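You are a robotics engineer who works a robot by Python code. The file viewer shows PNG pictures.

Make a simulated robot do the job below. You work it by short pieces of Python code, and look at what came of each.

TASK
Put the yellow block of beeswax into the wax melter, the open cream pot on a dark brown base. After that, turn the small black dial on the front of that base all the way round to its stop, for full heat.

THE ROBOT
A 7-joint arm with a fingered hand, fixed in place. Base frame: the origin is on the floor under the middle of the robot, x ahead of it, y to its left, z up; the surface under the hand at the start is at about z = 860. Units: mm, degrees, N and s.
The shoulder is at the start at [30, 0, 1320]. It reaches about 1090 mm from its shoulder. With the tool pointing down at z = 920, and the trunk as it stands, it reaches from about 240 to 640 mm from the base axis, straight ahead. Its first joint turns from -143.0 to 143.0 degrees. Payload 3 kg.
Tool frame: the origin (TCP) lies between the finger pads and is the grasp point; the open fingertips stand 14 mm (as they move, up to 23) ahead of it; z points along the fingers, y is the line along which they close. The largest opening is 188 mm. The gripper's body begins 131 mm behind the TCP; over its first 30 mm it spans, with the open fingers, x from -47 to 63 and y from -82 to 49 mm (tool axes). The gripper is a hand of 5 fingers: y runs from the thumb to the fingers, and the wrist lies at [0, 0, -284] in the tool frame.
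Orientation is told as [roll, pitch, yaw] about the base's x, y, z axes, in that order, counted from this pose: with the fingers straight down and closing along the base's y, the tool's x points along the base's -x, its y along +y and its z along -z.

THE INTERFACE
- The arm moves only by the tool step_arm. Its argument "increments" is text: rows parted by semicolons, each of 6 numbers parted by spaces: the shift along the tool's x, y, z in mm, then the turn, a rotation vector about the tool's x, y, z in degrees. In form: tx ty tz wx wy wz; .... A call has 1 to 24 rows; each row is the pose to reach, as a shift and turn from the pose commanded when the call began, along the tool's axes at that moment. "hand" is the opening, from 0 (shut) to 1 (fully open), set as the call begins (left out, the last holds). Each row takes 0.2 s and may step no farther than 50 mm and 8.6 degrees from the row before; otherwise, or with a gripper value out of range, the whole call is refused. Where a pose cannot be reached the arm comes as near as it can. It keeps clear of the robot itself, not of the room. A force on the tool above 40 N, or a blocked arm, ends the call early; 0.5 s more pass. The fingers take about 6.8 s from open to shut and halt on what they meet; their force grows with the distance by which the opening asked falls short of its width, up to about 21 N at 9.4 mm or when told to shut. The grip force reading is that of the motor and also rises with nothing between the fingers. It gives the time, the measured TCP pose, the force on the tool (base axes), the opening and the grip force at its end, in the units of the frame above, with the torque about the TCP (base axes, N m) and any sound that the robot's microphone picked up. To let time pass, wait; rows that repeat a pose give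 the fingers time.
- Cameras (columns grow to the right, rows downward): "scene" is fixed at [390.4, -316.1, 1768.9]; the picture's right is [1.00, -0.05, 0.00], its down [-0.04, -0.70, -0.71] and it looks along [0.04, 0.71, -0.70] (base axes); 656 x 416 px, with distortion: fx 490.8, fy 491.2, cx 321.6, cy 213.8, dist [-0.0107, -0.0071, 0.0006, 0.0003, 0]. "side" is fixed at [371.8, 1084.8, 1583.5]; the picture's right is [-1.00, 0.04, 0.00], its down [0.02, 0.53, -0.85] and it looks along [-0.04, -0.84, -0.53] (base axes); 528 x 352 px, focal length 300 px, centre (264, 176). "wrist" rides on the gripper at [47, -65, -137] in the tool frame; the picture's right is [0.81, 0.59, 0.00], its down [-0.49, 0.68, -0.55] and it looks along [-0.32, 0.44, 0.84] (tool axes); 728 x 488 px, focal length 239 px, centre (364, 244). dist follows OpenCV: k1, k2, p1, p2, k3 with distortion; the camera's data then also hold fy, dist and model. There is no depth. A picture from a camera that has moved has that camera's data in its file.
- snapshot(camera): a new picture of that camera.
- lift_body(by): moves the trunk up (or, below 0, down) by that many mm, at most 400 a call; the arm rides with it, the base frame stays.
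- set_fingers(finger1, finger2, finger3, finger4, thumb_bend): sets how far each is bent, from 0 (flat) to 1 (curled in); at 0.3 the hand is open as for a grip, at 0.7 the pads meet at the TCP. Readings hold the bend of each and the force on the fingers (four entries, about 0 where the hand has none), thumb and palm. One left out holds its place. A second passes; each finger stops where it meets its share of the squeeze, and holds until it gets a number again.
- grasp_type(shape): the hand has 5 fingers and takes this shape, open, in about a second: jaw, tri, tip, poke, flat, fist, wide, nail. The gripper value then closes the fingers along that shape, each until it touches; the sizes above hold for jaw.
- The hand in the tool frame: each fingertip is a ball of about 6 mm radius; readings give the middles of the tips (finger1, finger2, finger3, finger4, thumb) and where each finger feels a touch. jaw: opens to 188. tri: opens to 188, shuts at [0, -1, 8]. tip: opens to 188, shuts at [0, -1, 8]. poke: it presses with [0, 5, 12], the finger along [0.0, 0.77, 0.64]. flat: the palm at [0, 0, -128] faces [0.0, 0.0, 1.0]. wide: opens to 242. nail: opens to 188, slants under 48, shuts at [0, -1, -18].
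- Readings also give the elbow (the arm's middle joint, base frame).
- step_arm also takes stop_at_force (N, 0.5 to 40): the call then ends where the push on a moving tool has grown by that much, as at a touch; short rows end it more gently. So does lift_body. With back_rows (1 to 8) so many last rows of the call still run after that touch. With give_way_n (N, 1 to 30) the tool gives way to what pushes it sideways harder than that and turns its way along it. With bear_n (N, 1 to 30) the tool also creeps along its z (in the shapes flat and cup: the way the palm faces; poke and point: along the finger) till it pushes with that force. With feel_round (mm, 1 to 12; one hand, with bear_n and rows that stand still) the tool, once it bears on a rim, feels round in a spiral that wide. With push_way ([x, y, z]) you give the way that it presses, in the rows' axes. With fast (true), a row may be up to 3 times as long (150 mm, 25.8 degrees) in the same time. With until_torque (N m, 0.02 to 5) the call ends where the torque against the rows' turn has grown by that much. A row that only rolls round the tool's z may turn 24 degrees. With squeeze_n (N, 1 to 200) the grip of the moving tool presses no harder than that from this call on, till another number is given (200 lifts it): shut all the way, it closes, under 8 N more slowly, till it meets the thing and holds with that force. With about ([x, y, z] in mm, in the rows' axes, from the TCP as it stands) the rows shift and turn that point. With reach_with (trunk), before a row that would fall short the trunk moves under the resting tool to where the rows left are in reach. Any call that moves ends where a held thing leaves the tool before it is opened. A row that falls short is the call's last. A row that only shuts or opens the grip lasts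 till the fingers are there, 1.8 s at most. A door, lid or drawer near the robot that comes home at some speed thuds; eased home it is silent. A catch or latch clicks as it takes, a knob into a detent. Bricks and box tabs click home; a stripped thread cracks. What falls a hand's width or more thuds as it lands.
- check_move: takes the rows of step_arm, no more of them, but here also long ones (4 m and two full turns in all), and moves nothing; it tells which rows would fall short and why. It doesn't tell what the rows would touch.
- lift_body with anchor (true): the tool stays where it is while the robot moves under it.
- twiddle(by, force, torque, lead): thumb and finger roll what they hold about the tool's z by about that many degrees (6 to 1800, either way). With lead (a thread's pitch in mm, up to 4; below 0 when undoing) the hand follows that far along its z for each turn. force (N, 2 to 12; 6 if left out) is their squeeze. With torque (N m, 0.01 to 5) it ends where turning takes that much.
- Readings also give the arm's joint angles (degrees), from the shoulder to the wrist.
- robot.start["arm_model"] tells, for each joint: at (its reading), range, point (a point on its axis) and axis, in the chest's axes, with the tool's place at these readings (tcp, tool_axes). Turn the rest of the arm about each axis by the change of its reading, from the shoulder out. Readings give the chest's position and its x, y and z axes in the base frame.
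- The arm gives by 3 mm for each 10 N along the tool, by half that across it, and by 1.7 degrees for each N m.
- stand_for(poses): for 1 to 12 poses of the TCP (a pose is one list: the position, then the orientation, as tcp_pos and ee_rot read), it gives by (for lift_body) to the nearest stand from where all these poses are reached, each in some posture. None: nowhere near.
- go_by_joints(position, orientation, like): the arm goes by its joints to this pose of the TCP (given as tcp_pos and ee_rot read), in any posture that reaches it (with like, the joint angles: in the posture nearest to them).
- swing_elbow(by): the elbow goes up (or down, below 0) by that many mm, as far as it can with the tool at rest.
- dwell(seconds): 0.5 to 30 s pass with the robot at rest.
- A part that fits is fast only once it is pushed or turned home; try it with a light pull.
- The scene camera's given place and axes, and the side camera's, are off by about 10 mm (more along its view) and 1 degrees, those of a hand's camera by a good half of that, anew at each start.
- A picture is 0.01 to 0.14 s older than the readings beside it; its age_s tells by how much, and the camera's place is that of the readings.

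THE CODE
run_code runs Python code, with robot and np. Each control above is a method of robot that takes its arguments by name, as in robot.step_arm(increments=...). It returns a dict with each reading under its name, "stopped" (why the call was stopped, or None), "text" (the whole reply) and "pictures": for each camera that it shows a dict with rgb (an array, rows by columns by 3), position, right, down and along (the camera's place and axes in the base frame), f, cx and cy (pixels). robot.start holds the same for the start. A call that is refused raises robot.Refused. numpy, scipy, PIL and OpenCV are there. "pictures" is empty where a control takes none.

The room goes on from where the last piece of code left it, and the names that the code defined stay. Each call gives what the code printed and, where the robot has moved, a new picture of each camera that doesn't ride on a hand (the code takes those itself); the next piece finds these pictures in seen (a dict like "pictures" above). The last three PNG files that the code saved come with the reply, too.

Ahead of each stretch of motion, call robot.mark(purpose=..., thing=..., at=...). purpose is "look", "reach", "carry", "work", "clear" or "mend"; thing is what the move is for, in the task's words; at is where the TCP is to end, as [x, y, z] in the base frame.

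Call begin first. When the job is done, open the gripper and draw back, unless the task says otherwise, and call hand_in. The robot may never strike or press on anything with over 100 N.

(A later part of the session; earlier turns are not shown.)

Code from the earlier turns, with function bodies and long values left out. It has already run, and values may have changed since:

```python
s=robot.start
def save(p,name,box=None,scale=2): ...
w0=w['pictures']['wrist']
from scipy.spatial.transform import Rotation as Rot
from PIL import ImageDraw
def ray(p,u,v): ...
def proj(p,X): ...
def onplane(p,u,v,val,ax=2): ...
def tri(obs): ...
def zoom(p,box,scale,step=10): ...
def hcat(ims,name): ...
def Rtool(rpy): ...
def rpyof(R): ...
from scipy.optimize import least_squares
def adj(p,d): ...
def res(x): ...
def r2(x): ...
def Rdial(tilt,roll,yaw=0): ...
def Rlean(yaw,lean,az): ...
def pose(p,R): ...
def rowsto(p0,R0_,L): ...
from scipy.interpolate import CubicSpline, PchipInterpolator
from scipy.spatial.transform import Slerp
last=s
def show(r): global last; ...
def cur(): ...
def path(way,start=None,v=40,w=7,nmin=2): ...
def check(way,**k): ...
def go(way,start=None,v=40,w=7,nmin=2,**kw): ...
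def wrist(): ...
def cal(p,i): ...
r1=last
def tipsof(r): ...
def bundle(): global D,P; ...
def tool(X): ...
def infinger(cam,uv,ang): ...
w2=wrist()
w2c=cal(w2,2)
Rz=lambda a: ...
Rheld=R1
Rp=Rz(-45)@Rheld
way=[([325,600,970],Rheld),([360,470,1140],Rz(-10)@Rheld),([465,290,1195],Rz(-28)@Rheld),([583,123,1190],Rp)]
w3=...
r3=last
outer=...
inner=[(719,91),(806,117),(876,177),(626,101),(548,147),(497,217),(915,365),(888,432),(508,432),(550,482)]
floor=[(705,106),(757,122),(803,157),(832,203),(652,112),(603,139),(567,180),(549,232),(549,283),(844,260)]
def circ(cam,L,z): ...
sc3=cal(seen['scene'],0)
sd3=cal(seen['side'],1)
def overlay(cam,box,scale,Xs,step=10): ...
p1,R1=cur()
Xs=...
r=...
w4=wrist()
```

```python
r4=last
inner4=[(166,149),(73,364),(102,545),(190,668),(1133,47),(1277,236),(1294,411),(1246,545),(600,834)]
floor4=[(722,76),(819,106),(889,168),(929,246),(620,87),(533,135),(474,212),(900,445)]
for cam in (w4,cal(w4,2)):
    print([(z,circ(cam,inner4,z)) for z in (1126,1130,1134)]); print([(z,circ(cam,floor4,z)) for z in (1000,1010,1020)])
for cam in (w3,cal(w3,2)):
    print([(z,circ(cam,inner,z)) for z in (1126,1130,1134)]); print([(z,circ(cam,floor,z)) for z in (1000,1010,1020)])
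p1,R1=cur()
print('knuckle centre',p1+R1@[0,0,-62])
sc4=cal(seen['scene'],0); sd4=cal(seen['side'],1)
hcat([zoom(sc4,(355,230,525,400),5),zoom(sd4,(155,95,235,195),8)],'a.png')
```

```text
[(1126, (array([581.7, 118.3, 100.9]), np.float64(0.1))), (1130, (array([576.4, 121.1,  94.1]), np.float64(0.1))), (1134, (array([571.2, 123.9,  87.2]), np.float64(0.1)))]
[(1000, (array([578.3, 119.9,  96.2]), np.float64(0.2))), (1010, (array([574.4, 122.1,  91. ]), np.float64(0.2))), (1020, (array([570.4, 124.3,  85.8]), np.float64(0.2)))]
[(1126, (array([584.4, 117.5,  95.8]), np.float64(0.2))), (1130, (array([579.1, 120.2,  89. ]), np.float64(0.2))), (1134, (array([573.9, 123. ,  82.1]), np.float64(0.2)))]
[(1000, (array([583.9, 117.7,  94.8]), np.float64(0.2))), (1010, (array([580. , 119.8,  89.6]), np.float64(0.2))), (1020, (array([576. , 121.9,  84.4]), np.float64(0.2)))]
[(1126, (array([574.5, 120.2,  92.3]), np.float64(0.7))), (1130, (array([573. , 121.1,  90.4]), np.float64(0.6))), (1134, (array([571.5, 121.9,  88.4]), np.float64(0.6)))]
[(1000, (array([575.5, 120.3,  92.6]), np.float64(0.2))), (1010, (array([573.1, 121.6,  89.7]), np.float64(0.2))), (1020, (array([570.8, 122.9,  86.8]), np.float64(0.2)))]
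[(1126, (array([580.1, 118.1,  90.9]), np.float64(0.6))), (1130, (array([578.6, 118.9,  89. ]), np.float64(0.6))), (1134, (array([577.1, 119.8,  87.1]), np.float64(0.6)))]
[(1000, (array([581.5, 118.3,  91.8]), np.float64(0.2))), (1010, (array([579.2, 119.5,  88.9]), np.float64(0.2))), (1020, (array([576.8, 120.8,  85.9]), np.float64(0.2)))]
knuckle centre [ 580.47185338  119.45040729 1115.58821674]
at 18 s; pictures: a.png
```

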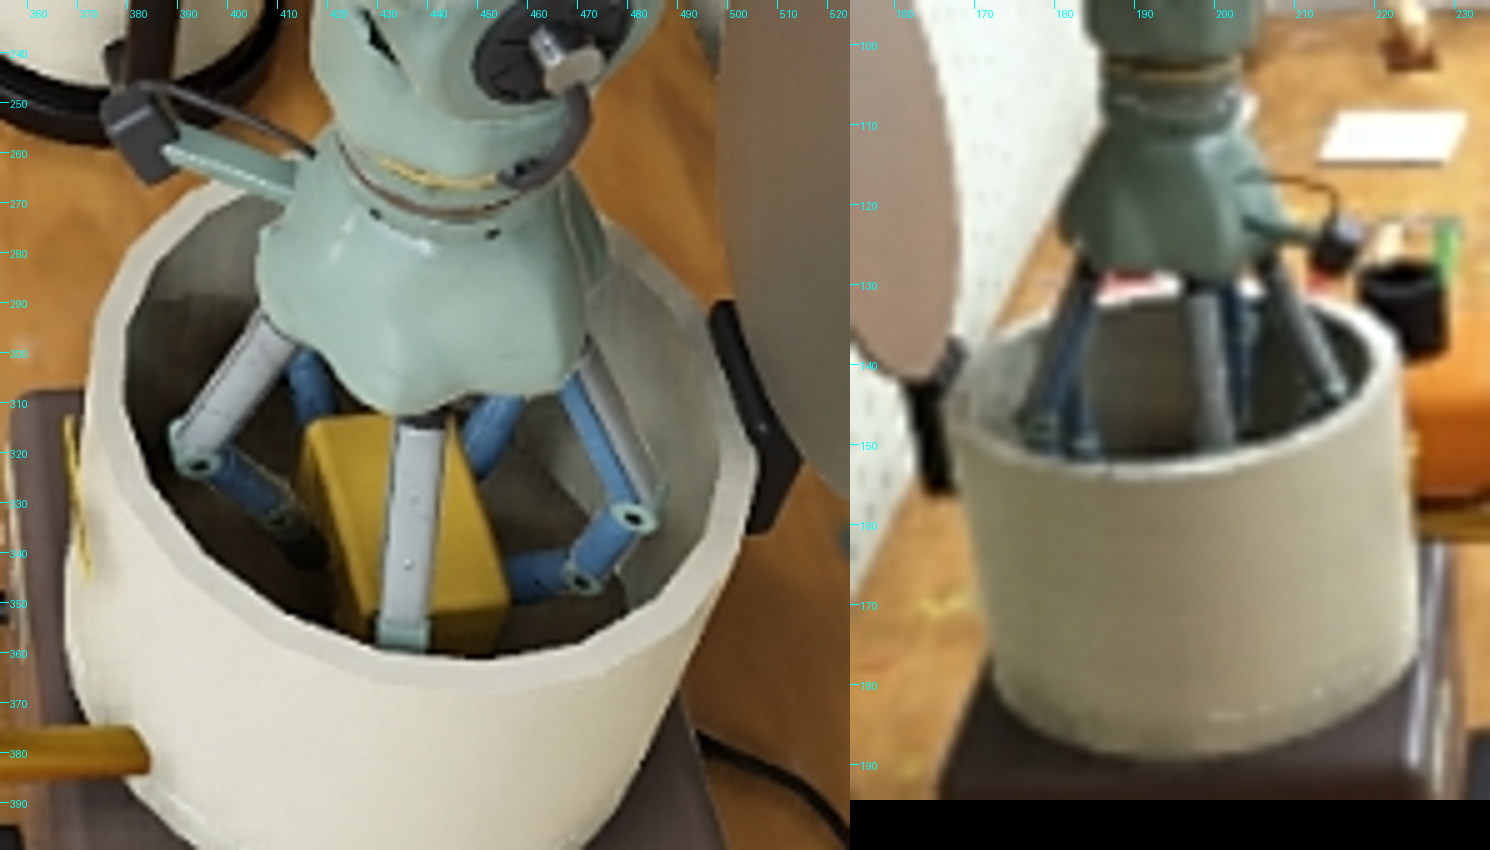

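```python
robot.mark(purpose='carry',thing='yellow block of beeswax',at=[589,121,1040])
cmd=(np.array([585,121,1052.]),Rp)
L=[([587,121,1050.5],Rp),([588.7,121,1048],Rp),([588.7,121,1045],Rp),([588.7,121,1042.5],Rp),([588.7,121,1040],Rp),([588.7,121,1040],Rp)]
r=show(robot.step_arm(increments=rowsto(*cmd,L),stop_at_force=8,squeeze_n=8))
print(r['text'])
w5=wrist(); save(w5,'a.png')
```

```text
{'stopped': None, 'time': 19.4, 'tcp_pos': [588.9, 121.0, 1041.9], 'ee_rot': [6.4, 1.5, -85.9], 'contact_force': [3.6, -5.0, 0.4], 'torque': [0.46, 0.3, 0.0], 'gripper_width': 56.8, 'grasp_force': 7.9, 'finger forces': [15.0, 6.4, 6.3, 7.9, 7.8, 0.0], 'bend': [0.54, 0.57, 0.57, 0.54, 0.6], 'joint angles': [-29.6, 15.9, 14.1, 15.0, -19.7, 21.1, 10.9], 'elbow': [381.0, 64.6, 1453.8], 'trunk travel left (down, up)': [-228.0, 262.0]}
{'touch': [[36.8, -13.5, 7.9], [21.9, 25.5, 7.3], [-21.8, 26.1, 7.9], [-37.7, -12.3, 8.3], [0.0, -23.5, 7.3]], "joints allow a turn about the tool's z of": [160.0, -180.0]}
time: 19.4
tcp_pos: [588.9, 121.0, 1041.9]
ee_rot: [6.4, 1.5, -85.9]
contact_force: [3.6, -5.0, 0.4]
torque: [0.46, 0.3, 0.0]
gripper_width: 56.8
grasp_force: 7.9
shape: jaw
bend: [0.54, 0.57, 0.57, 0.54, 0.6]
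finger forces: [15.0, 6.4, 6.3, 7.9, 7.8, 0.0]
fingertips: [[40.7, -14.4, 7.4], [21.1, 29.7, 7.2], [-22.2, 30.7, 7.2], [-40.8, -13.2, 8.0], [-0.2, -27.6, 6.2]]
touch: [[36.8, -13.5, 7.9], [21.9, 25.5, 7.3], [-21.8, 26.1, 7.9], [-37.7, -12.3, 8.3], [0.0, -23.5, 7.3]]
joint angles: [-29.6, 15.9, 14.1, 15.0, -19.7, 21.1, 10.9]
elbow: [381.0, 64.6, 1453.8]
joints allow a turn about the tool's z of: [160.0, -180.0]
trunk travel left (down, up): [-228.0, 262.0]
chest position: [0.3, -0.9, 1205.7]
chest axes: [[1.0, 0.0, -0.0002], [0.0, 1.0, 0.0004], [0.0002, -0.0004, 1.0]]
at 19 s; pictures: scene, side, a.png
```

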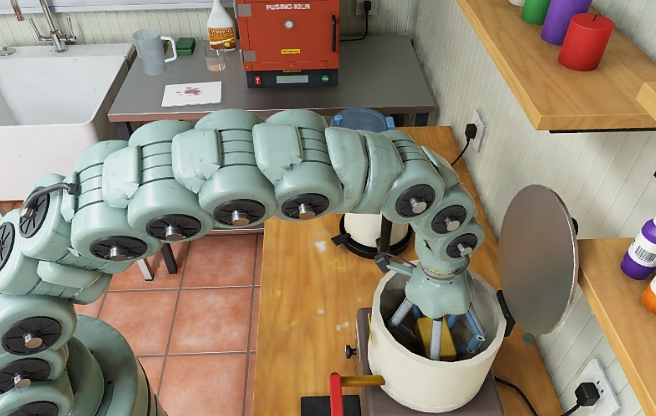

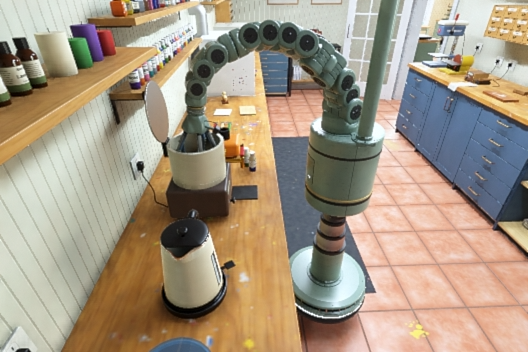

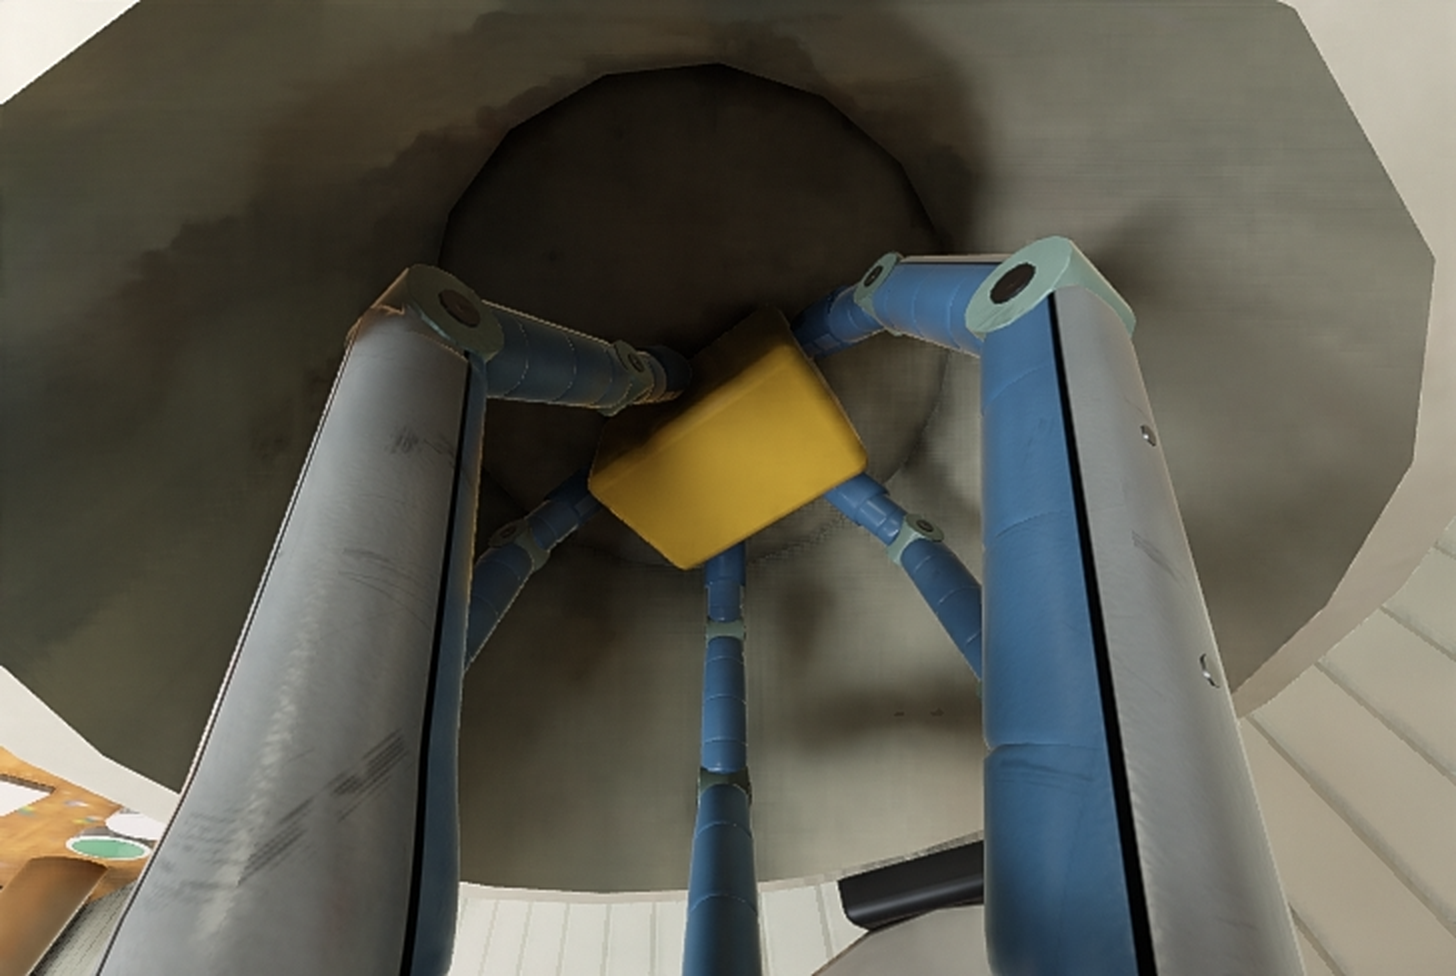

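```python
robot.mark(purpose='clear',thing='yellow block of beeswax',at=[585,121,1175])
r=show(robot.set_fingers(finger1=0.527,finger2=0.552,finger3=0.552,finger4=0.527,thumb_bend=0.58))
print(r['text'])
w6=wrist(); save(w6,'a.png')
```

```text
{'stopped': None, 'time': 20.3, 'tcp_pos': [589.4, 121.2, 1041.8], 'ee_rot': [6.4, 1.5, -85.6], 'contact_force': [4.7, -4.3, 0.3], 'torque': [0.51, 0.36, 0.11], 'gripper_width': 31.7, 'grasp_force': 7.9, 'finger forces': [10.5, 0.0, 0.0, 5.3, 0.1, 0.0], 'bend': [0.54, 0.56, 0.55, 0.53, 0.57], 'joint angles': [-29.6, 15.9, 14.1, 15.0, -19.7, 21.1, 10.6], 'elbow': [381.0, 64.6, 1453.8], 'trunk travel left (down, up)': [-228.0, 262.0]}
{'mean force': [4.19, -4.93, 0.4], 'touch': [[75.1, -25.5, -68.5], None, None, [-75.8, -27.2, -70.6], None]}
time: 20.3
tcp_pos: [589.4, 121.2, 1041.8]
ee_rot: [6.4, 1.5, -85.6]
contact_force: [4.7, -4.3, 0.3]
mean force: [4.19, -4.93, 0.4]
torque: [0.51, 0.36, 0.11]
gripper_width: 31.7
grasp_force: 7.9
shape: fingers
bend: [0.54, 0.56, 0.55, 0.53, 0.57]
finger forces: [10.5, 0.0, 0.0, 5.3, 0.1, 0.0]
fingertips: [[41.7, -13.9, 8.3], [23.0, 32.9, 7.4], [-25.1, 34.3, 6.9], [-44.7, -14.0, 7.9], [-0.5, -34.6, 7.3]]
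touch: [[75.1, -25.5, -68.5], -, -, [-75.8, -27.2, -70.6], -]
joint angles: [-29.6, 15.9, 14.1, 15.0, -19.7, 21.1, 10.6]
elbow: [381.0, 64.6, 1453.8]
trunk travel left (down, up): [-228.0, 262.0]
chest position: [0.5, -0.9, 1205.7]
chest axes: [[1.0, 0.0, -0.0004], [0.0, 1.0, 0.0003], [0.0004, -0.0003, 1.0]]
at 20 s; pictures: scene, side, a.png
```

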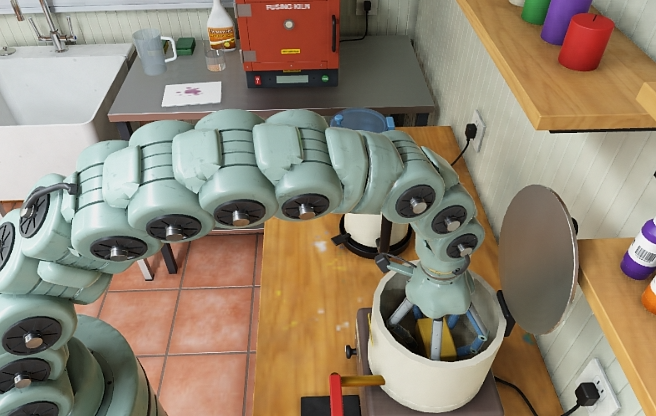

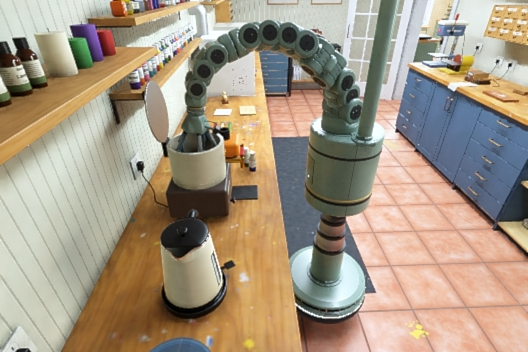

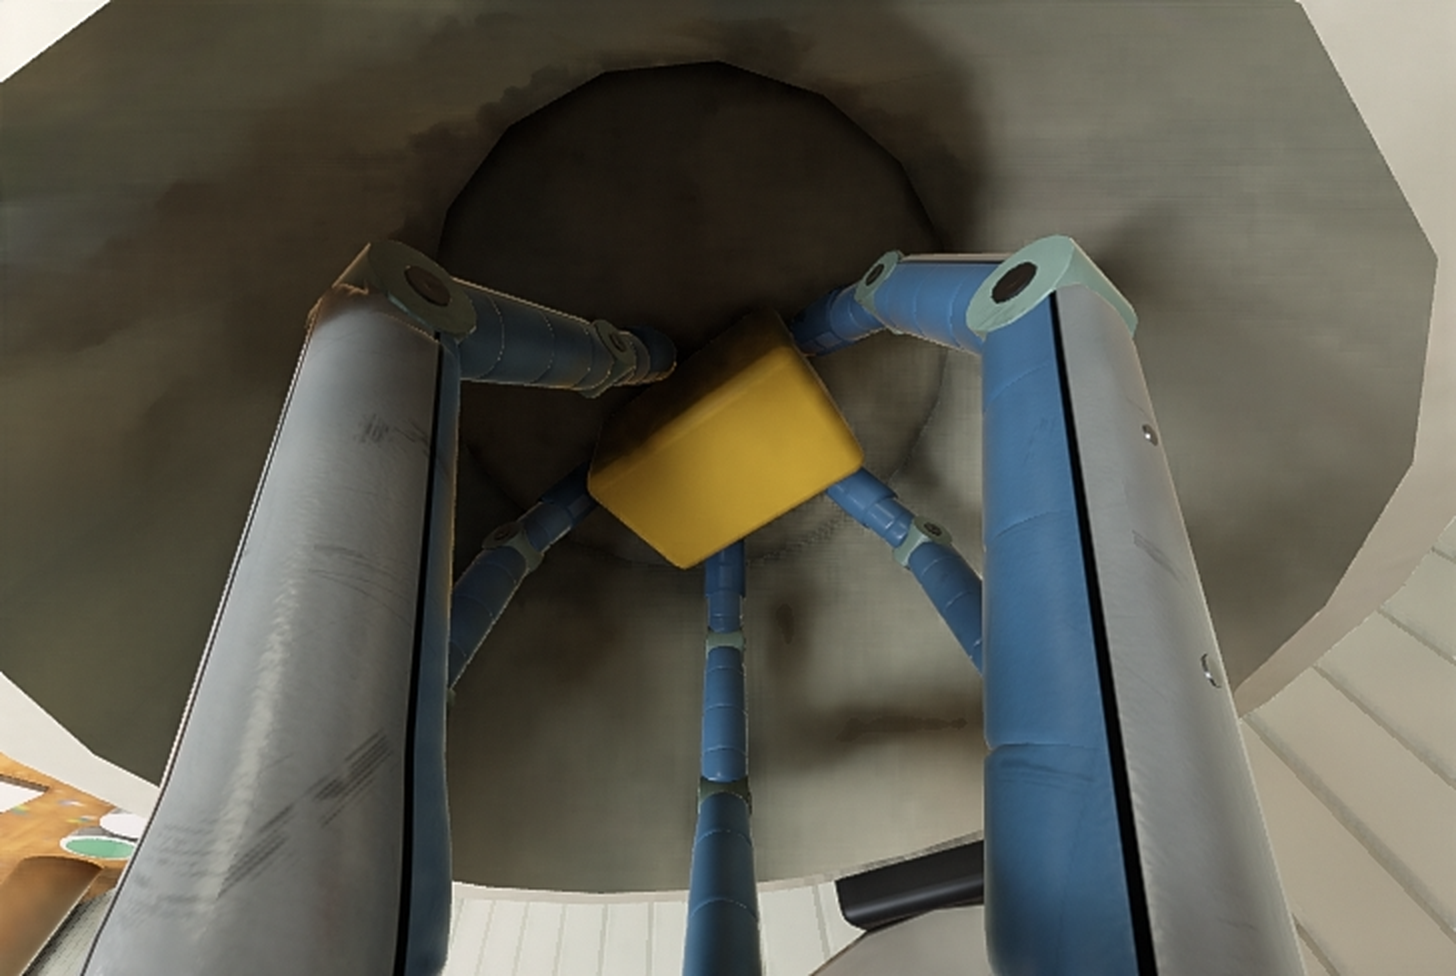

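```python
K=np.array([454,179,910.])
st=cur()
def chk(L): return robot.check_move(increments=rowsto(*cur(),L))['text'].split('\n')[0]
for h in (0,50,100,130):
    dz=np.array([0,0,-h])
    for tilt in (10,16,24,30):
        Rd=Rdial(tilt,180)
        L=[(np.array([585,121,1175])+dz,Rp),(np.array([480,170,1180])+dz,Rdial(78,180,10)),(np.array([400,195,1130])+dz,Rdial(68,180,10)),(np.array([385,195,1020])+dz,Rdial(50,180,5)),(K-50*Rd[:,2]+dz+[0,0,15],Rdial(tilt+8,180)),(K-30*Rd[:,2]+dz,Rd),(K-7*Rd[:,2]+dz,Rd)]
        print(h,tilt,chk(L))
```

```text
0 10 would fall short: row 4, 5, 6, 7 (row 4: joint 4 at its end (1 is at the shoulder); short by 62.0 mm and 10.0 degrees; another posture of the arm reaches the last pose; with reach_with the robot looks for a place from which the rows are in reach)
0 16 would fall short: row 4, 5, 6, 7 (row 4: joint 4 at its end (1 is at the shoulder); short by 62.0 mm and 10.0 degrees; another posture of the arm reaches the last pose; with reach_with the robot looks for a place from which the rows are in reach)
0 24 would fall short: row 4, 5, 6, 7 (row 4: joint 4 at its end (1 is at the shoulder); short by 62.0 mm and 10.0 degrees; another posture of the arm reaches the last pose; with reach_with the robot looks for a place from which the rows are in reach)
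0 30 would fall short: row 4, 5, 6, 7 (row 4: joint 4 at its end (1 is at the shoulder); short by 62.0 mm and 10.0 degrees; the last pose is in reach with the trunk moved by 50.0 mm; with reach_with the robot looks for a place from which the rows are in reach)
50 10 would fall short: row 4, 5, 6, 7 (row 4: joint 4 at its end (1 is at the shoulder); short by 75.0 mm and 13.0 degrees; another posture of the arm reaches the last pose; with reach_with the robot looks for a place from which the rows are in reach)
50 16 would fall short: row 4, 5, 6, 7 (row 4: joint 4 at its end (1 is at the shoulder); short by 75.0 mm and 13.0 degrees; another posture of the arm reaches the last pose; with reach_with the robot looks for a place from which the rows are in reach)
50 24 would fall short: row 4, 5, 6, 7 (row 4: joint 4 at its end (1 is at the shoulder); short by 75.0 mm and 13.0 degrees; another posture of the arm reaches the last pose; with reach_with the robot looks for a place from which the rows are in reach)
50 30 would fall short: row 4, 5, 6, 7 (row 4: joint 4 at its end (1 is at the shoulder); short by 75.0 mm and 13.0 degrees; another posture of the arm reaches the last pose; with reach_with the robot looks for a place from which the rows are in reach)
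100 10 would fall short: row 4, 5, 6, 7 (row 4: joint 4 at its end (1 is at the shoulder); short by 91.0 mm and 15.0 degrees; the last pose is in reach with the trunk moved by -50.0 mm; with reach_with the robot looks for a place from which the rows are in reach)
100 16 would fall short: row 4, 5, 6, 7 (row 4: joint 4 at its end (1 is at the shoulder); short by 91.0 mm and 15.0 degrees; another posture of the arm reaches the last pose; with reach_with the robot looks for a place from which the rows are in reach)
100 24 would fall short: row 4, 5, 6, 7 (row 4: joint 4 at its end (1 is at the shoulder); short by 91.0 mm and 15.0 degrees; another posture of the arm reaches the last pose; with reach_with the robot looks for a place from which the rows are in reach)
100 30 would fall short: row 4, 5, 6, 7 (row 4: joint 4 at its end (1 is at the shoulder); short by 91.0 mm and 15.0 degrees; another posture of the arm reaches the last pose; with reach_with the robot looks for a place from which the rows are in reach)
130 10 would fall short: row 4, 5, 6, 7 (row 4: joint 4 at its end (1 is at the shoulder); short by 97.0 mm and 16.0 degrees; the last pose is in reach with the trunk moved by -50.0 mm; with reach_with the robot looks for a place from which the rows are in reach)
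130 16 would fall short: row 4, 5, 6, 7 (row 4: joint 4 at its end (1 is at the shoulder); short by 97.0 mm and 16.0 degrees; another posture of the arm reaches the last pose; with reach_with the robot looks for a place from which the rows are in reach)
130 24 would fall short: row 4, 5, 6, 7 (row 4: joint 4 at its end (1 is at the shoulder); short by 97.0 mm and 16.0 degrees; another posture of the arm reaches the last pose; with reach_with the robot looks for a place from which the rows are in reach)
130 30 would fall short: row 4, 5, 6, 7 (row 4: joint 4 at its end (1 is at the shoulder); short by 97.0 mm and 16.0 degrees; another posture of the arm reaches the last pose; with reach_with the robot looks for a place from which the rows are in reach)
at 20 s; pictures: scene, side
```

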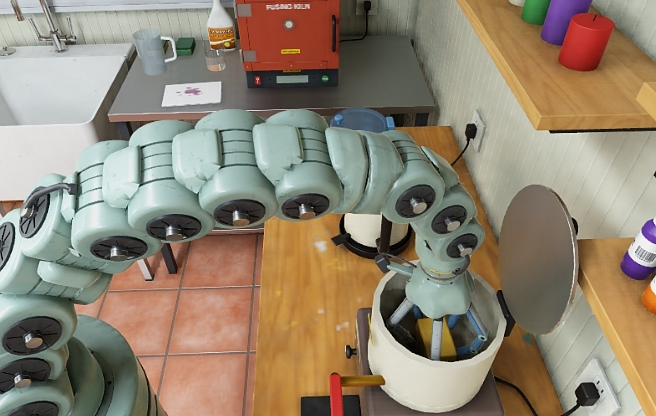

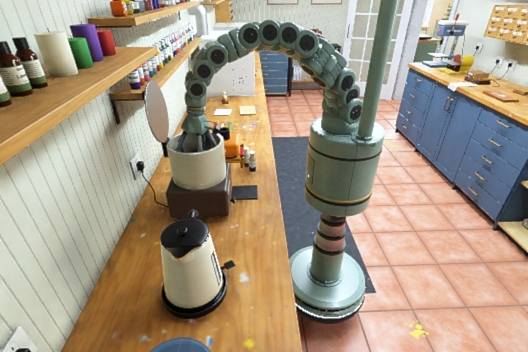

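```python
def rz(a): c,s_=np.cos(a),np.sin(a); return np.array([[c,-s_,0],[s_,c,0],[0,0,1]])
def ry(a): c,s_=np.cos(a),np.sin(a); return np.array([[c,0,s_],[0,1,0],[-s_,0,c]])
def rx(a): c,s_=np.cos(a),np.sin(a); return np.array([[1,0,0],[0,c,-s_],[0,s_,c]])
def fk(q,par,cz):
    d0,a2,d1,a3,d2,a4,d3,a6,d5=par; q=np.radians(q)
    p=np.array([30,0,cz-85.]); R=rz(-q[0]); Q=[p]
    for d,a,n,f,ang,pre_ in ((d0,a2,3,ry,q[1],0),(d1,a3,2,rx,q[2],0),(d2,a4,4,ry,q[3],0),(d3,a6,3,ry,q[5],q[4])):
        R=R@rz(pre_); M=f(ang)
        for i in range(n):
            p=p+R[:,2]*(d if i==0 else a); R=R@M; Q.append(p)
    p=p+R[:,2]*d5; R=R@rz(q[6]-np.pi/2); Q.append(p)
    return p,R,np.array(Q)
data=[s,r1,r3,r4,last]
am=s['arm_model']
def rr(par):
    out=[]
    for d in data:
        p,R,Q=fk(d['joint angles'],par,d['chest position'][2]); out+=list(p-d['tcp_pos']); out+=list((Q[6:10].mean(0)-d['elbow'])*.05)
    p,R,Q=fk(am['at'],par,0)
    for sl,i in ((slice(1,4),1),(slice(4,6),2),(slice(6,10),3),(slice(10,13),5)): out+=list((Q[sl][-1]-am['point'][i])*.5)
    return np.array(out)
o=least_squares(rr,[60,75,70,50,70,70,150,60,284]); par=o.x; print(par.round(1),o.fun.round(1))
for d in data:
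    p,R,Q=fk(d['joint angles'],par,d['chest position'][2]); print((p-d['tcp_pos']).round(1),Rot.from_matrix(R.T@Rtool(d['ee_rot'])).as_rotvec(degrees=True).round(1),(Q[9]-d['elbow']).round(1))
print(fk(am['at'],par,0)[2].round())
```

```text
[ 87.6  59.1  60.   61.8  60.2  61.3 115.7  61.1 283.9] [-0.7 -0.2 -1.1 -2.6 -2.9 -2.2 -0.1  1.7 -0.6 -1.8 -4.2 -0.3 -0.7  0.1
  1.2 -4.  -0.6 -1.8  0.  -0.4  0.9 -4.4 -0.4 -0.4 -0.3  0.  -0.4 -4.5
 -0.5 -0.1 -0.2 -0.2 -0.2 -0.1 -0.1  0.1  0.5  0.4  0.5  0.2  0.2  0. ]
[-0.7 -0.2 -1.1] [  -0.3    0.4 -179.9] [ 1.2 -0.1  1.5]
[-0.1  1.7 -0.6] [  -0.2   -0.2 -179.9] [ 1.3 -0.2 -0.3]
[-0.7  0.1  1.2] [  0.    0.  179.9] [ 2.1 -0.1 -0.1]
[ 0.  -0.4  0.9] [  0.    0.1 180. ] [0.7 1.8 0.1]
[-0.3  0.  -0.4] [   0.3   -0.1 -179.9] [0.  0.2 3.9]
[[ 30.   0. -85.]
 [ 30.   0.   3.]
 [ 35.   7.  61.]
 [ 45.  20. 118.]
 [ 61.  39. 172.]
 [ 79.  58. 229.]
 [ 99.  74. 283.]
 [128. 101. 330.]
 [163. 137. 365.]
 [202. 180. 386.]
 [277. 267. 395.]
 [313. 308. 367.]
 [334. 332. 315.]
 [333. 332.  31.]]
at 20 s; pictures: none, as the robot has not moved
```

```python
def FK(q,cz=1205.7):
    p,R,Q=fk(q,par,cz); return p,R@rz(np.pi),Q
lim=np.array(am['range'])
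def ik(p,zdir,q0,cz,reg=0.02,lm=lim):
    def f(q):
        P_,R,Q=FK(np.r_[q,0],cz); return np.r_[P_-p,(R[:,2]-zdir)*300,reg*(q-q0[:6])*np.array([1,3,2,4,1,3])]
    o=least_squares(f,np.clip(q0[:6],lm[:6,0]+.01,lm[:6,1]-.01),bounds=(lm[:6,0],lm[:6,1]),max_nfev=60); return o.x,np.linalg.norm(o.fun[:6])
def j7for(q,Rt,cz):
    R=FK(np.r_[q[:6],0],cz)[1]; M=R.T@Rt; return np.degrees(np.arctan2(M[1,0],M[0,0]))
rng=np.random.default_rng(0)
for cz in (1155,1205,1255,1305):
  for tilt in (10,24):
    for back in (7,45):
        Rd=Rdial(tilt,0); sols=[]
        for i in range(14):
            q0=np.array([-50,25,0,30,0,0.])+rng.uniform(-1,1,6)*[40,10,30,6,160,30]
            q,e=ik(K-back*Rd[:,2],Rd[:,2],q0,cz,reg=0.005)
            if e<1: sols.append(np.r_[q,j7for(q,Rd,cz)].round())
        sols.sort(key=lambda q:q[2])
        print(cz,tilt,back,len(sols),*[x.astype(int).tolist() for x in sols[::4]+sols[-1:]])
```

```text
1155 10 7 12 [-63, 29, -36, 35, 115, -16, -137] [-66, 29, -27, 35, 102, -20, -133] [-73, 28, -5, 35, 77, -29, -135] [-73, 26, 16, 36, 49, -39, -152]
1155 10 45 12 [-77, 30, -35, 36, -56, 13, 41] [-79, 29, -25, 36, 107, -18, -131] [-84, 28, 4, 36, 74, -31, -135] [-83, 26, 18, 37, 55, -39, -147]
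1155 24 7 0
1155 24 45 0
1205 10 7 14 [-49, 32, -36, 31, 112, -23, -145] [-65, 32, -14, 32, -93, 27, 43] [-70, 31, -7, 32, -101, 29, 43] [-81, 30, 24, 34, 36, -39, -157] [-81, 30, 24, 34, 36, -39, -157]
1205 10 45 12 [-62, 32, -36, 32, -58, 20, 36] [-66, 32, -30, 32, -66, 21, 40] [-83, 31, -2, 33, 81, -28, -134] [-91, 30, 22, 34, 50, -37, -147]
1205 24 7 14 [-62, 28, -36, 36, 89, -12, -119] [-65, 26, -13, 36, -111, 23, 49] [-65, 26, -5, 36, 61, -27, -138] [-64, 25, 7, 37, 47, -32, -151] [-64, 25, 7, 37, 47, -32, -151]
1205 24 45 0
1255 10 7 13 [-43, 35, -28, 28, 97, -29, -148] [-63, 34, -10, 29, -98, 30, 39] [-74, 34, 1, 29, 70, -31, -141] [-82, 34, 9, 29, -119, 32, 37] [-82, 34, 9, 29, -119, 32, 37]
1255 10 45 12 [-55, 35, -27, 29, 106, -27, -144] [-73, 35, -11, 30, -90, 28, 42] [-83, 34, -1, 30, 80, -29, -137] [-119, 34, 35, 28, 44, -30, -151]
1255 24 7 13 [-49, 30, -36, 33, -84, 17, 45] [-56, 30, -24, 33, 82, -21, -133] [-63, 29, -7, 34, 64, -27, -138] [-66, 28, 6, 34, 48, -31, -148] [-66, 28, 6, 34, 48, -31, -148]
1255 24 45 13 [-64, 30, -36, 35, 102, -13, -127] [-72, 29, -11, 35, -107, 24, 50] [-74, 28, 3, 35, 59, -29, -139] [-74, 27, 14, 36, 44, -34, -150] [-74, 27, 14, 36, 44, -34, -150]
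1305 10 7 0
1305 10 45 0
1305 24 7 13 [-33, 32, -36, 29, -86, 23, 32] [-47, 32, -24, 30, -99, 24, 38] [-52, 32, -18, 31, 75, -25, -141] [-78, 31, 25, 32, 25, -33, -161] [-78, 31, 25, 32, 25, -33, -161]
1305 24 45 14 [-49, 32, -36, 31, -77, 19, 39] [-57, 32, -26, 32, -89, 21, 45] [-68, 32, -11, 32, 74, -25, -134] [-74, 32, 0, 32, 62, -28, -138] [-82, 30, 36, 34, 10, -37, -172]
at 20 s; pictures: none, as the robot has not moved
```

```python
cz=1285.7
def solve(p,R,q0,cz):
    q,e=ik(np.array(p,float),R[:,2],np.array(q0,float),cz); j=j7for(q,R,cz); j+=360*round((q0[6]-j)/360); return np.r_[q,j],e
def handpts(p,R,rt=45):
    pts_=[]
    for a in (-90,-18,54,126,198):
        u=np.array([np.cos(np.radians(a)),np.sin(np.radians(a)),0])
        for rr_,z,rad in ((rt,7.5,6),(rt+18,-15,7),(57+.42*rt,-68,9),(42,-130,9)): pts_.append((p+R@(u*rr_+[0,0,z]),rad))
    pts_.append((p+R@[49,-68,-144],16))
    for z in (-180,-230,-284): pts_.append((p+R@[0,0,z],50))
    return pts_
def box(X,lo,hi): return np.linalg.norm(np.maximum(0,np.maximum(np.array(lo)-X,X-np.array(hi))))
def cyl(X,c,r_,z0,z1): return np.hypot(max(0,np.linalg.norm(X[:2]-c)-r_),max(0,z0-X[2],X[2]-z1))
obst={'table':lambda X:box(X,[268,-900,0],[870,1000,860]),'base':lambda X:box(X,[473,10,860],[695,225,990]),'pot':lambda X:cyl(X,[579,120],100,990,1131),'lid':lambda X:box(X,[675,15,1130],[730,225,1345]),'tap':lambda X:box(X,[405,-20,980],[500,78,1060]),'kettle':lambda X:min(cyl(X,[550,530],105,860,1110),box(X,[430,460,860],[480,520,920]),box(X,[520,390,860],[580,480,1100])),'trunk':lambda X:cyl(X,[0,0],155,cz-420,cz-85)}
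def clear(p,R,rt=45):
    H=handpts(p,R,rt); d={k:min(f(X)-rad for X,rad in H) for k,f in obst.items()}; k=sorted(d,key=d.get)[:2]; return [(i,round(d[i])) for i in k]
qa,e=solve([580,124,1180],Rp,last['joint angles'],cz); print(qa.round(),e)
Rpre=Rdial(24,-205); ppre=K-50*Rpre[:,2]
qb,e=solve(ppre,Rpre,[-65,31,-5,33,-105,26,-160],cz); print(qb.round(),e)
for t in np.linspace(0,1,13):
    p,R,Q=FK(qa+(qb-qa)*t,cz); print(round(t,2),p.round(),R[:,2].round(2),Q[-2].round(),clear(p,R,35))
```

```text
[-30.  14.  13.  14. -19.  24.  12.] 0.00253269001739436
[ -73.   31.   -7.   34. -110.   25. -158.] 0.001023573654065793
0.0 [ 580.  124. 1180.] [ 0.11  0.02 -0.99] [ 550.  119. 1462.] [('pot', 32), ('lid', 33)]
0.08 [ 536.  113. 1125.] [ 0.01 -0.19 -0.98] [ 532.  166. 1404.] [('pot', -7), ('tap', 57)]
0.17 [ 499.   92. 1088.] [-0.02 -0.4  -0.92] [ 505.  205. 1349.] [('pot', -7), ('tap', 22)]
0.25 [ 475.   70. 1066.] [ 0.01 -0.58 -0.81] [ 472.  235. 1297.] [('pot', -9), ('tap', -3)]
0.33 [ 462.   51. 1056.] [ 0.1  -0.72 -0.68] [ 434.  257. 1249.] [('pot', -9), ('tap', -6)]
0.42 [ 460.   41. 1052.] [ 0.23 -0.81 -0.54] [ 394.  270. 1207.] [('pot', -9), ('tap', -7)]
0.5 [ 465.   42. 1051.] [ 0.39 -0.82 -0.42] [ 354.  275. 1169.] [('pot', -9), ('tap', -7)]
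0.58 [ 473.   55. 1047.] [ 0.56 -0.77 -0.31] [ 313.  273. 1136.] [('pot', -9), ('tap', -7)]
0.67 [ 478.   79. 1038.] [ 0.72 -0.65 -0.25] [ 274.  264. 1108.] [('pot', -7), ('tap', -7)]
0.75 [ 476.  109. 1022.] [ 0.84 -0.5  -0.22] [ 238.  250. 1085.] [('pot', -7), ('tap', -7)]
0.83 [464. 140. 997.] [ 0.92 -0.32 -0.25] [ 204.  230. 1067.] [('pot', -6), ('base', -1)]
0.92 [441. 165. 966.] [ 0.94 -0.15 -0.31] [ 174.  206. 1054.] [('base', 7), ('pot', 21)]
1.0 [408. 179. 930.] [ 0.91 -0.   -0.41] [ 149.  179. 1046.] [('table', 26), ('trunk', 28)]
at 20 s; pictures: none, as the robot has not moved
```

```python
def nz(v): v=np.array(v,float); return v/np.linalg.norm(v)
spec=[([470,225,1178],[.2,-.15,-.97],-30),([392,262,1085],[.42,-.3,-.86],-70),([385,225,992],[.69,-.28,-.67],-115)]
q=qa.copy(); W=[([585,122,1176],Rp)]
for p,z,j in spec:
    q6,e=ik(np.array(p,float),nz(z),q,cz); q=np.r_[q6,j]; W.append((p,FK(q,cz)[1])); print(q.round(),e)
W.append((ppre,Rpre))
st0=(np.array([589,121,1122.]),Rp)
_,L=path(W,start=st0); q=qa.copy()
for p,R in L:
    q,e=solve(p,R,q,cz); print(p.round(),q.round(),round(e,1),clear(p,R,42))
print(chk([(np.array(p)-[0,0,80],R) for p,R in [L[i] for i in np.linspace(0,len(L)-1,24).round().astype(int)]]))
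```

```text
[-44.  10.   7.  21. -29.  21. -30.] 0.009270638797600464
[-59.  13.  -1.  27. -43.  15. -70.] 0.007828793917046082
[ -66.   19.  -12.   31.  -73.   12. -115.] 0.011994403817884037
[ 588.  121. 1138.] [-30.  16.  13.  14. -20.  22.  11.] 0.0 [('pot', -6), ('lid', 22)]
[ 586.  122. 1170.] [-30.  15.  13.  14. -19.  24.  11.] 0.0 [('pot', 21), ('lid', 24)]
[ 582.  123. 1176.] [-30.  15.  12.  14. -19.  24.   7.] 0.0 [('lid', 25), ('pot', 27)]
[ 575.  129. 1177.] [-31.  14.  12.  14. -20.  24.   3.] 0.0 [('pot', 28), ('lid', 29)]
[ 566.  136. 1177.] [-32.  14.  12.  15. -22.  24.  -1.] 0.0 [('pot', 29), ('lid', 35)]
[ 555.  147. 1177.] [-33.  13.  11.  16. -23.  23.  -5.] 0.0 [('pot', 28), ('lid', 45)]
[ 544.  158. 1178.] [-34.  13.  11.  17. -24.  23.  -8.] 0.0 [('pot', 27), ('lid', 56)]
[ 531.  171. 1178.] [-36.  12.  10.  17. -25.  23. -11.] 0.0 [('pot', 28), ('lid', 70)]
[ 518.  183. 1178.] [-38.  12.   9.  18. -26.  22. -14.] 0.0 [('pot', 33), ('lid', 85)]
[ 506.  196. 1178.] [-39.  12.   9.  19. -27.  22. -18.] 0.0 [('pot', 34), ('lid', 101)]
[ 493.  207. 1178.] [-41.  11.   8.  20. -28.  22. -21.] 0.0 [('pot', 38), ('lid', 120)]
[ 482.  216. 1178.] [-43.  11.   8.  20. -28.  21. -24.] 0.0 [('pot', 42), ('lid', 138)]
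[ 473.  223. 1178.] [-44.  11.   7.  21. -29.  21. -28.] 0.0 [('pot', 44), ('lid', 144)]
[ 465.  228. 1177.] [-45.  10.   7.  21. -30.  21. -33.] 0.0 [('pot', 47), ('kettle', 142)]
[ 456.  233. 1175.] [-47.  10.   6.  21. -30.  21. -37.] 0.0 [('pot', 50), ('kettle', 134)]
[ 448.  237. 1170.] [-48.  11.   6.  22. -31.  21. -40.] 0.0 [('pot', 53), ('kettle', 127)]
[ 440.  241. 1163.] [-50.  11.   5.  22. -32.  21. -44.] 0.0 [('pot', 58), ('kettle', 122)]
[ 431.  245. 1155.] [-51.  11.   4.  23. -33.  20. -47.] 0.0 [('pot', 60), ('kettle', 121)]
[ 424.  249. 1146.] [-52.  11.   4.  23. -34.  20. -50.] 0.0 [('pot', 62), ('kettle', 122)]
[ 416.  252. 1136.] [-54.  11.   3.  24. -35.  19. -54.] 0.0 [('pot', 66), ('kettle', 126)]
[ 410.  255. 1126.] [-55.  12.   3.  24. -36.  19. -56.] 0.0 [('pot', 71), ('kettle', 125)]
[ 404.  258. 1116.] [-56.  12.   2.  25. -38.  18. -59.] 0.0 [('pot', 73), ('kettle', 118)]
[ 399.  260. 1106.] [-57.  12.   1.  25. -39.  17. -62.] 0.0 [('pot', 77), ('kettle', 115)]
[ 395.  261. 1097.] [-58.  13.   1.  26. -41.  17. -65.] 0.0 [('pot', 81), ('kettle', 114)]
[ 393.  262. 1089.] [-59.  13.   0.  26. -43.  16. -68.] 0.0 [('pot', 86), ('kettle', 116)]
[ 392.  262. 1082.] [-60.  13.  -1.  27. -44.  16. -72.] 0.0 [('pot', 91), ('base', 111)]
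[ 391.  261. 1075.] [-60.  14.  -1.  27. -45.  16. -76.] 0.0 [('pot', 95), ('base', 106)]
[ 390.  260. 1069.] [-61.  14.  -1.  27. -45.  16. -81.] 0.0 [('pot', 98), ('base', 101)]
[ 389.  259. 1062.] [-62.  15.  -2.  27. -46.  16. -85.] 0.0 [('pot', 96), ('base', 96)]
[ 389.  257. 1056.] [-62.  15.  -3.  27. -47.  16. -89.] 0.0 [('base', 92), ('pot', 94)]
[ 388.  255. 1050.] [-63.  16.  -3.  27. -49.  16. -93.] 0.0 [('base', 88), ('pot', 92)]
[ 387.  253. 1043.] [-63.  16.  -4.  27. -50.  15. -97.] 0.0 [('base', 84), ('pot', 90)]
[ 387.  250. 1037.] [ -63.   16.   -4.   27.  -52.   15. -100.] 0.0 [('base', 81), ('pot', 89)]
[ 387.  247. 1031.] [ -64.   17.   -5.   28.  -53.   15. -103.] 0.0 [('base', 78), ('pot', 89)]
[ 386.  244. 1025.] [ -64.   17.   -6.   28.  -55.   14. -105.] 0.0 [('base', 73), ('pot', 88)]
[ 386.  241. 1020.] [ -65.   18.   -7.   29.  -57.   14. -108.] 0.0 [('base', 69), ('pot', 88)]
[ 386.  238. 1014.] [ -65.   18.   -8.   29.  -60.   14. -110.] 0.0 [('base', 64), ('pot', 89)]
[ 385.  234. 1008.] [ -65.   18.   -9.   30.  -62.   13. -112.] 0.0 [('base', 60), ('pot', 90)]
[ 385.  231. 1003.] [ -65.   18.  -10.   30.  -65.   13. -113.] 0.0 [('base', 57), ('pot', 90)]
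[385. 228. 998.] [ -66.   19.  -11.   31.  -68.   12. -114.] 0.0 [('base', 55), ('pot', 86)]
[385. 225. 993.] [ -66.   19.  -12.   31.  -72.   11. -115.] 0.0 [('base', 53), ('pot', 83)]
[385. 223. 988.] [ -66.   20.  -13.   31.  -73.   12. -119.] 0.0 [('base', 53), ('pot', 81)]
[385. 220. 983.] [ -67.   21.  -13.   31.  -73.   12. -122.] 0.0 [('base', 54), ('pot', 80)]
[386. 217. 979.] [ -68.   21.  -14.   31.  -73.   13. -126.] 0.0 [('base', 55), ('table', 77)]
[387. 214. 974.] [ -68.   22.  -15.   31.  -74.   13. -129.] 0.0 [('base', 54), ('table', 74)]
[388. 211. 969.] [ -69.   23.  -15.   31.  -75.   14. -132.] 0.0 [('base', 52), ('table', 69)]
[389. 208. 965.] [ -69.   24.  -16.   31.  -76.   14. -135.] 0.0 [('base', 49), ('table', 60)]
[391. 205. 961.] [ -69.   25.  -17.   31.  -77.   15. -137.] 0.0 [('base', 47), ('table', 53)]
[393. 202. 956.] [ -69.   26.  -18.   31.  -79.   15. -140.] 0.0 [('table', 46), ('base', 46)]
[395. 199. 952.] [ -69.   26.  -19.   31.  -80.   16. -142.] 0.0 [('table', 40), ('base', 45)]
[397. 196. 948.] [ -69.   27.  -20.   32.  -82.   16. -144.] 0.0 [('table', 34), ('base', 44)]
[399. 193. 945.] [ -68.   28.  -20.   32.  -83.   17. -146.] 0.0 [('table', 30), ('base', 44)]
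[401. 189. 941.] [ -68.   29.  -21.   32.  -85.   18. -148.] 0.0 [('table', 26), ('base', 43)]
[403. 186. 937.] [ -67.   30.  -22.   32.  -87.   18. -151.] 0.0 [('table', 23), ('base', 42)]
[406. 182. 934.] [ -66.   30.  -23.   33.  -89.   19. -153.] 0.0 [('table', 21), ('trunk', 37)]
[407. 180. 931.] [ -65.   31.  -24.   33.  -90.   19. -155.] 0.0 [('table', 20), ('trunk', 31)]
[408. 179. 930.] [ -64.   31.  -24.   33.  -90.   20. -155.] 0.0 [('table', 20), ('trunk', 28)]
every row is in reach
at 20 s; pictures: scene, side
```

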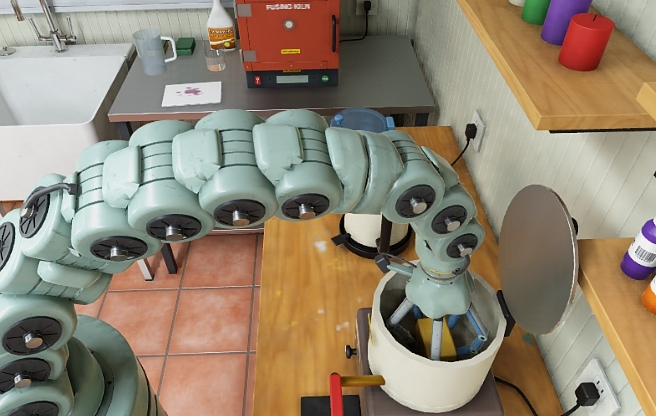

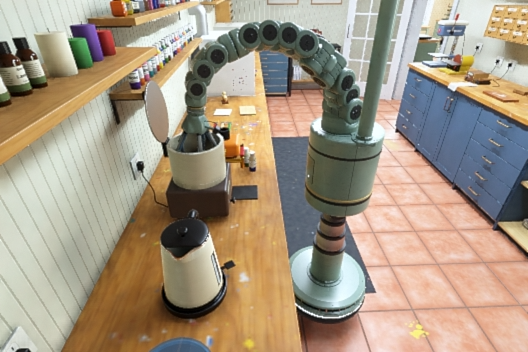

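```python
def path(way,start=None,v=40,w=7.8,nmin=2):
    p0,Rr=start or cur()
    Ps=np.array([p0]+[np.array(p,float) for p,_ in way]); Rs=Rot.from_matrix([Rr]+[R for _,R in way])
    d=[max(np.linalg.norm(Ps[i+1]-Ps[i])/v,np.degrees((Rs[i].inv()*Rs[i+1]).magnitude())/w,1e-3) for i in range(len(way))]
    T=np.r_[0,np.cumsum(d)]; f=PchipInterpolator(T,Ps); g=Slerp(T,Rs)
    uu=np.linspace(0,T[-1],600); Q=f(uu); RR=g(uu)
    S=np.r_[0,np.cumsum(np.maximum(np.linalg.norm(np.diff(Q,axis=0),axis=1)/v,np.degrees((RR[:-1].inv()*RR[1:]).magnitude())/w)+1e-9)]
    n=max(nmin,int(np.ceil(S[-1]))+1); k=np.arange(n); vel=np.minimum(1,np.minimum(k+1,n-k)/2); c=np.r_[0,np.cumsum(vel)]
    u=np.clip(np.interp(c/c[-1]*S[-1],S,uu),0,T[-1]); Q=f(u);RR=g(u)
    return (p0,Rr),[(Q[i],RR[i].as_matrix()) for i in range(1,n+1)]
robot.mark(purpose='clear',thing='yellow block of beeswax',at=[585,122,1176])
r=show(robot.lift_body(by=80))
w7=wrist(); save(w7,'a.png')
Bc=np.array([w0['right'],w0['down'],w0['along']]).T; Rt0=Rtool(s['ee_rot']); Bt=Rt0.T@Bc; ct=Rt0.T@(w0['position']-s['tcp_pos'])
def camat(p,R):
    q=dict(w0); q['position']=p+R@ct; q['right'],q['down'],q['along']=(R@Bt).T; return cal(q,2)
for p,R in W[1:]:
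    c=camat(np.array(p),R); print(c['position'].round(),proj(c,K).round(),proj(c,K+[20,0,30]).round())
```

```text
{'stopped': 'the held thing left the tool; the commanded pose is now the measured one', 'time': 21.6, 'tcp_pos': [587.7, 123.7, 1096.6], 'ee_rot': [6.8, 1.0, -85.6], 'contact_force': [0.1, -1.6, 0.1], 'torque': [0.1, 0.15, 0.04], 'gripper_width': 35.9, 'grasp_force': 0.0, 'finger forces': [0.1, 0.0, 0.0, 0.0, 0.0, 0.0], 'bend': [0.52, 0.55, 0.55, 0.51, 0.57], 'joint angles': [-34.7, 15.6, 17.6, 14.6, -25.2, 21.4, 12.0], 'elbow': [375.8, 66.9, 1511.4], 'trunk travel left (down, up)': [-279.0, 211.0]}
[ 392.  195. 1304.] [394. 104.] [380. 118.]
[ 372.  251. 1235.] [387. 150.] [373. 132.]
[ 327.  325. 1090.] [360. 188.] [392. 178.]
[258. 192. 920.] [364. 195.] [371. 229.]
at 22 s; pictures: scene, side, a.png
```

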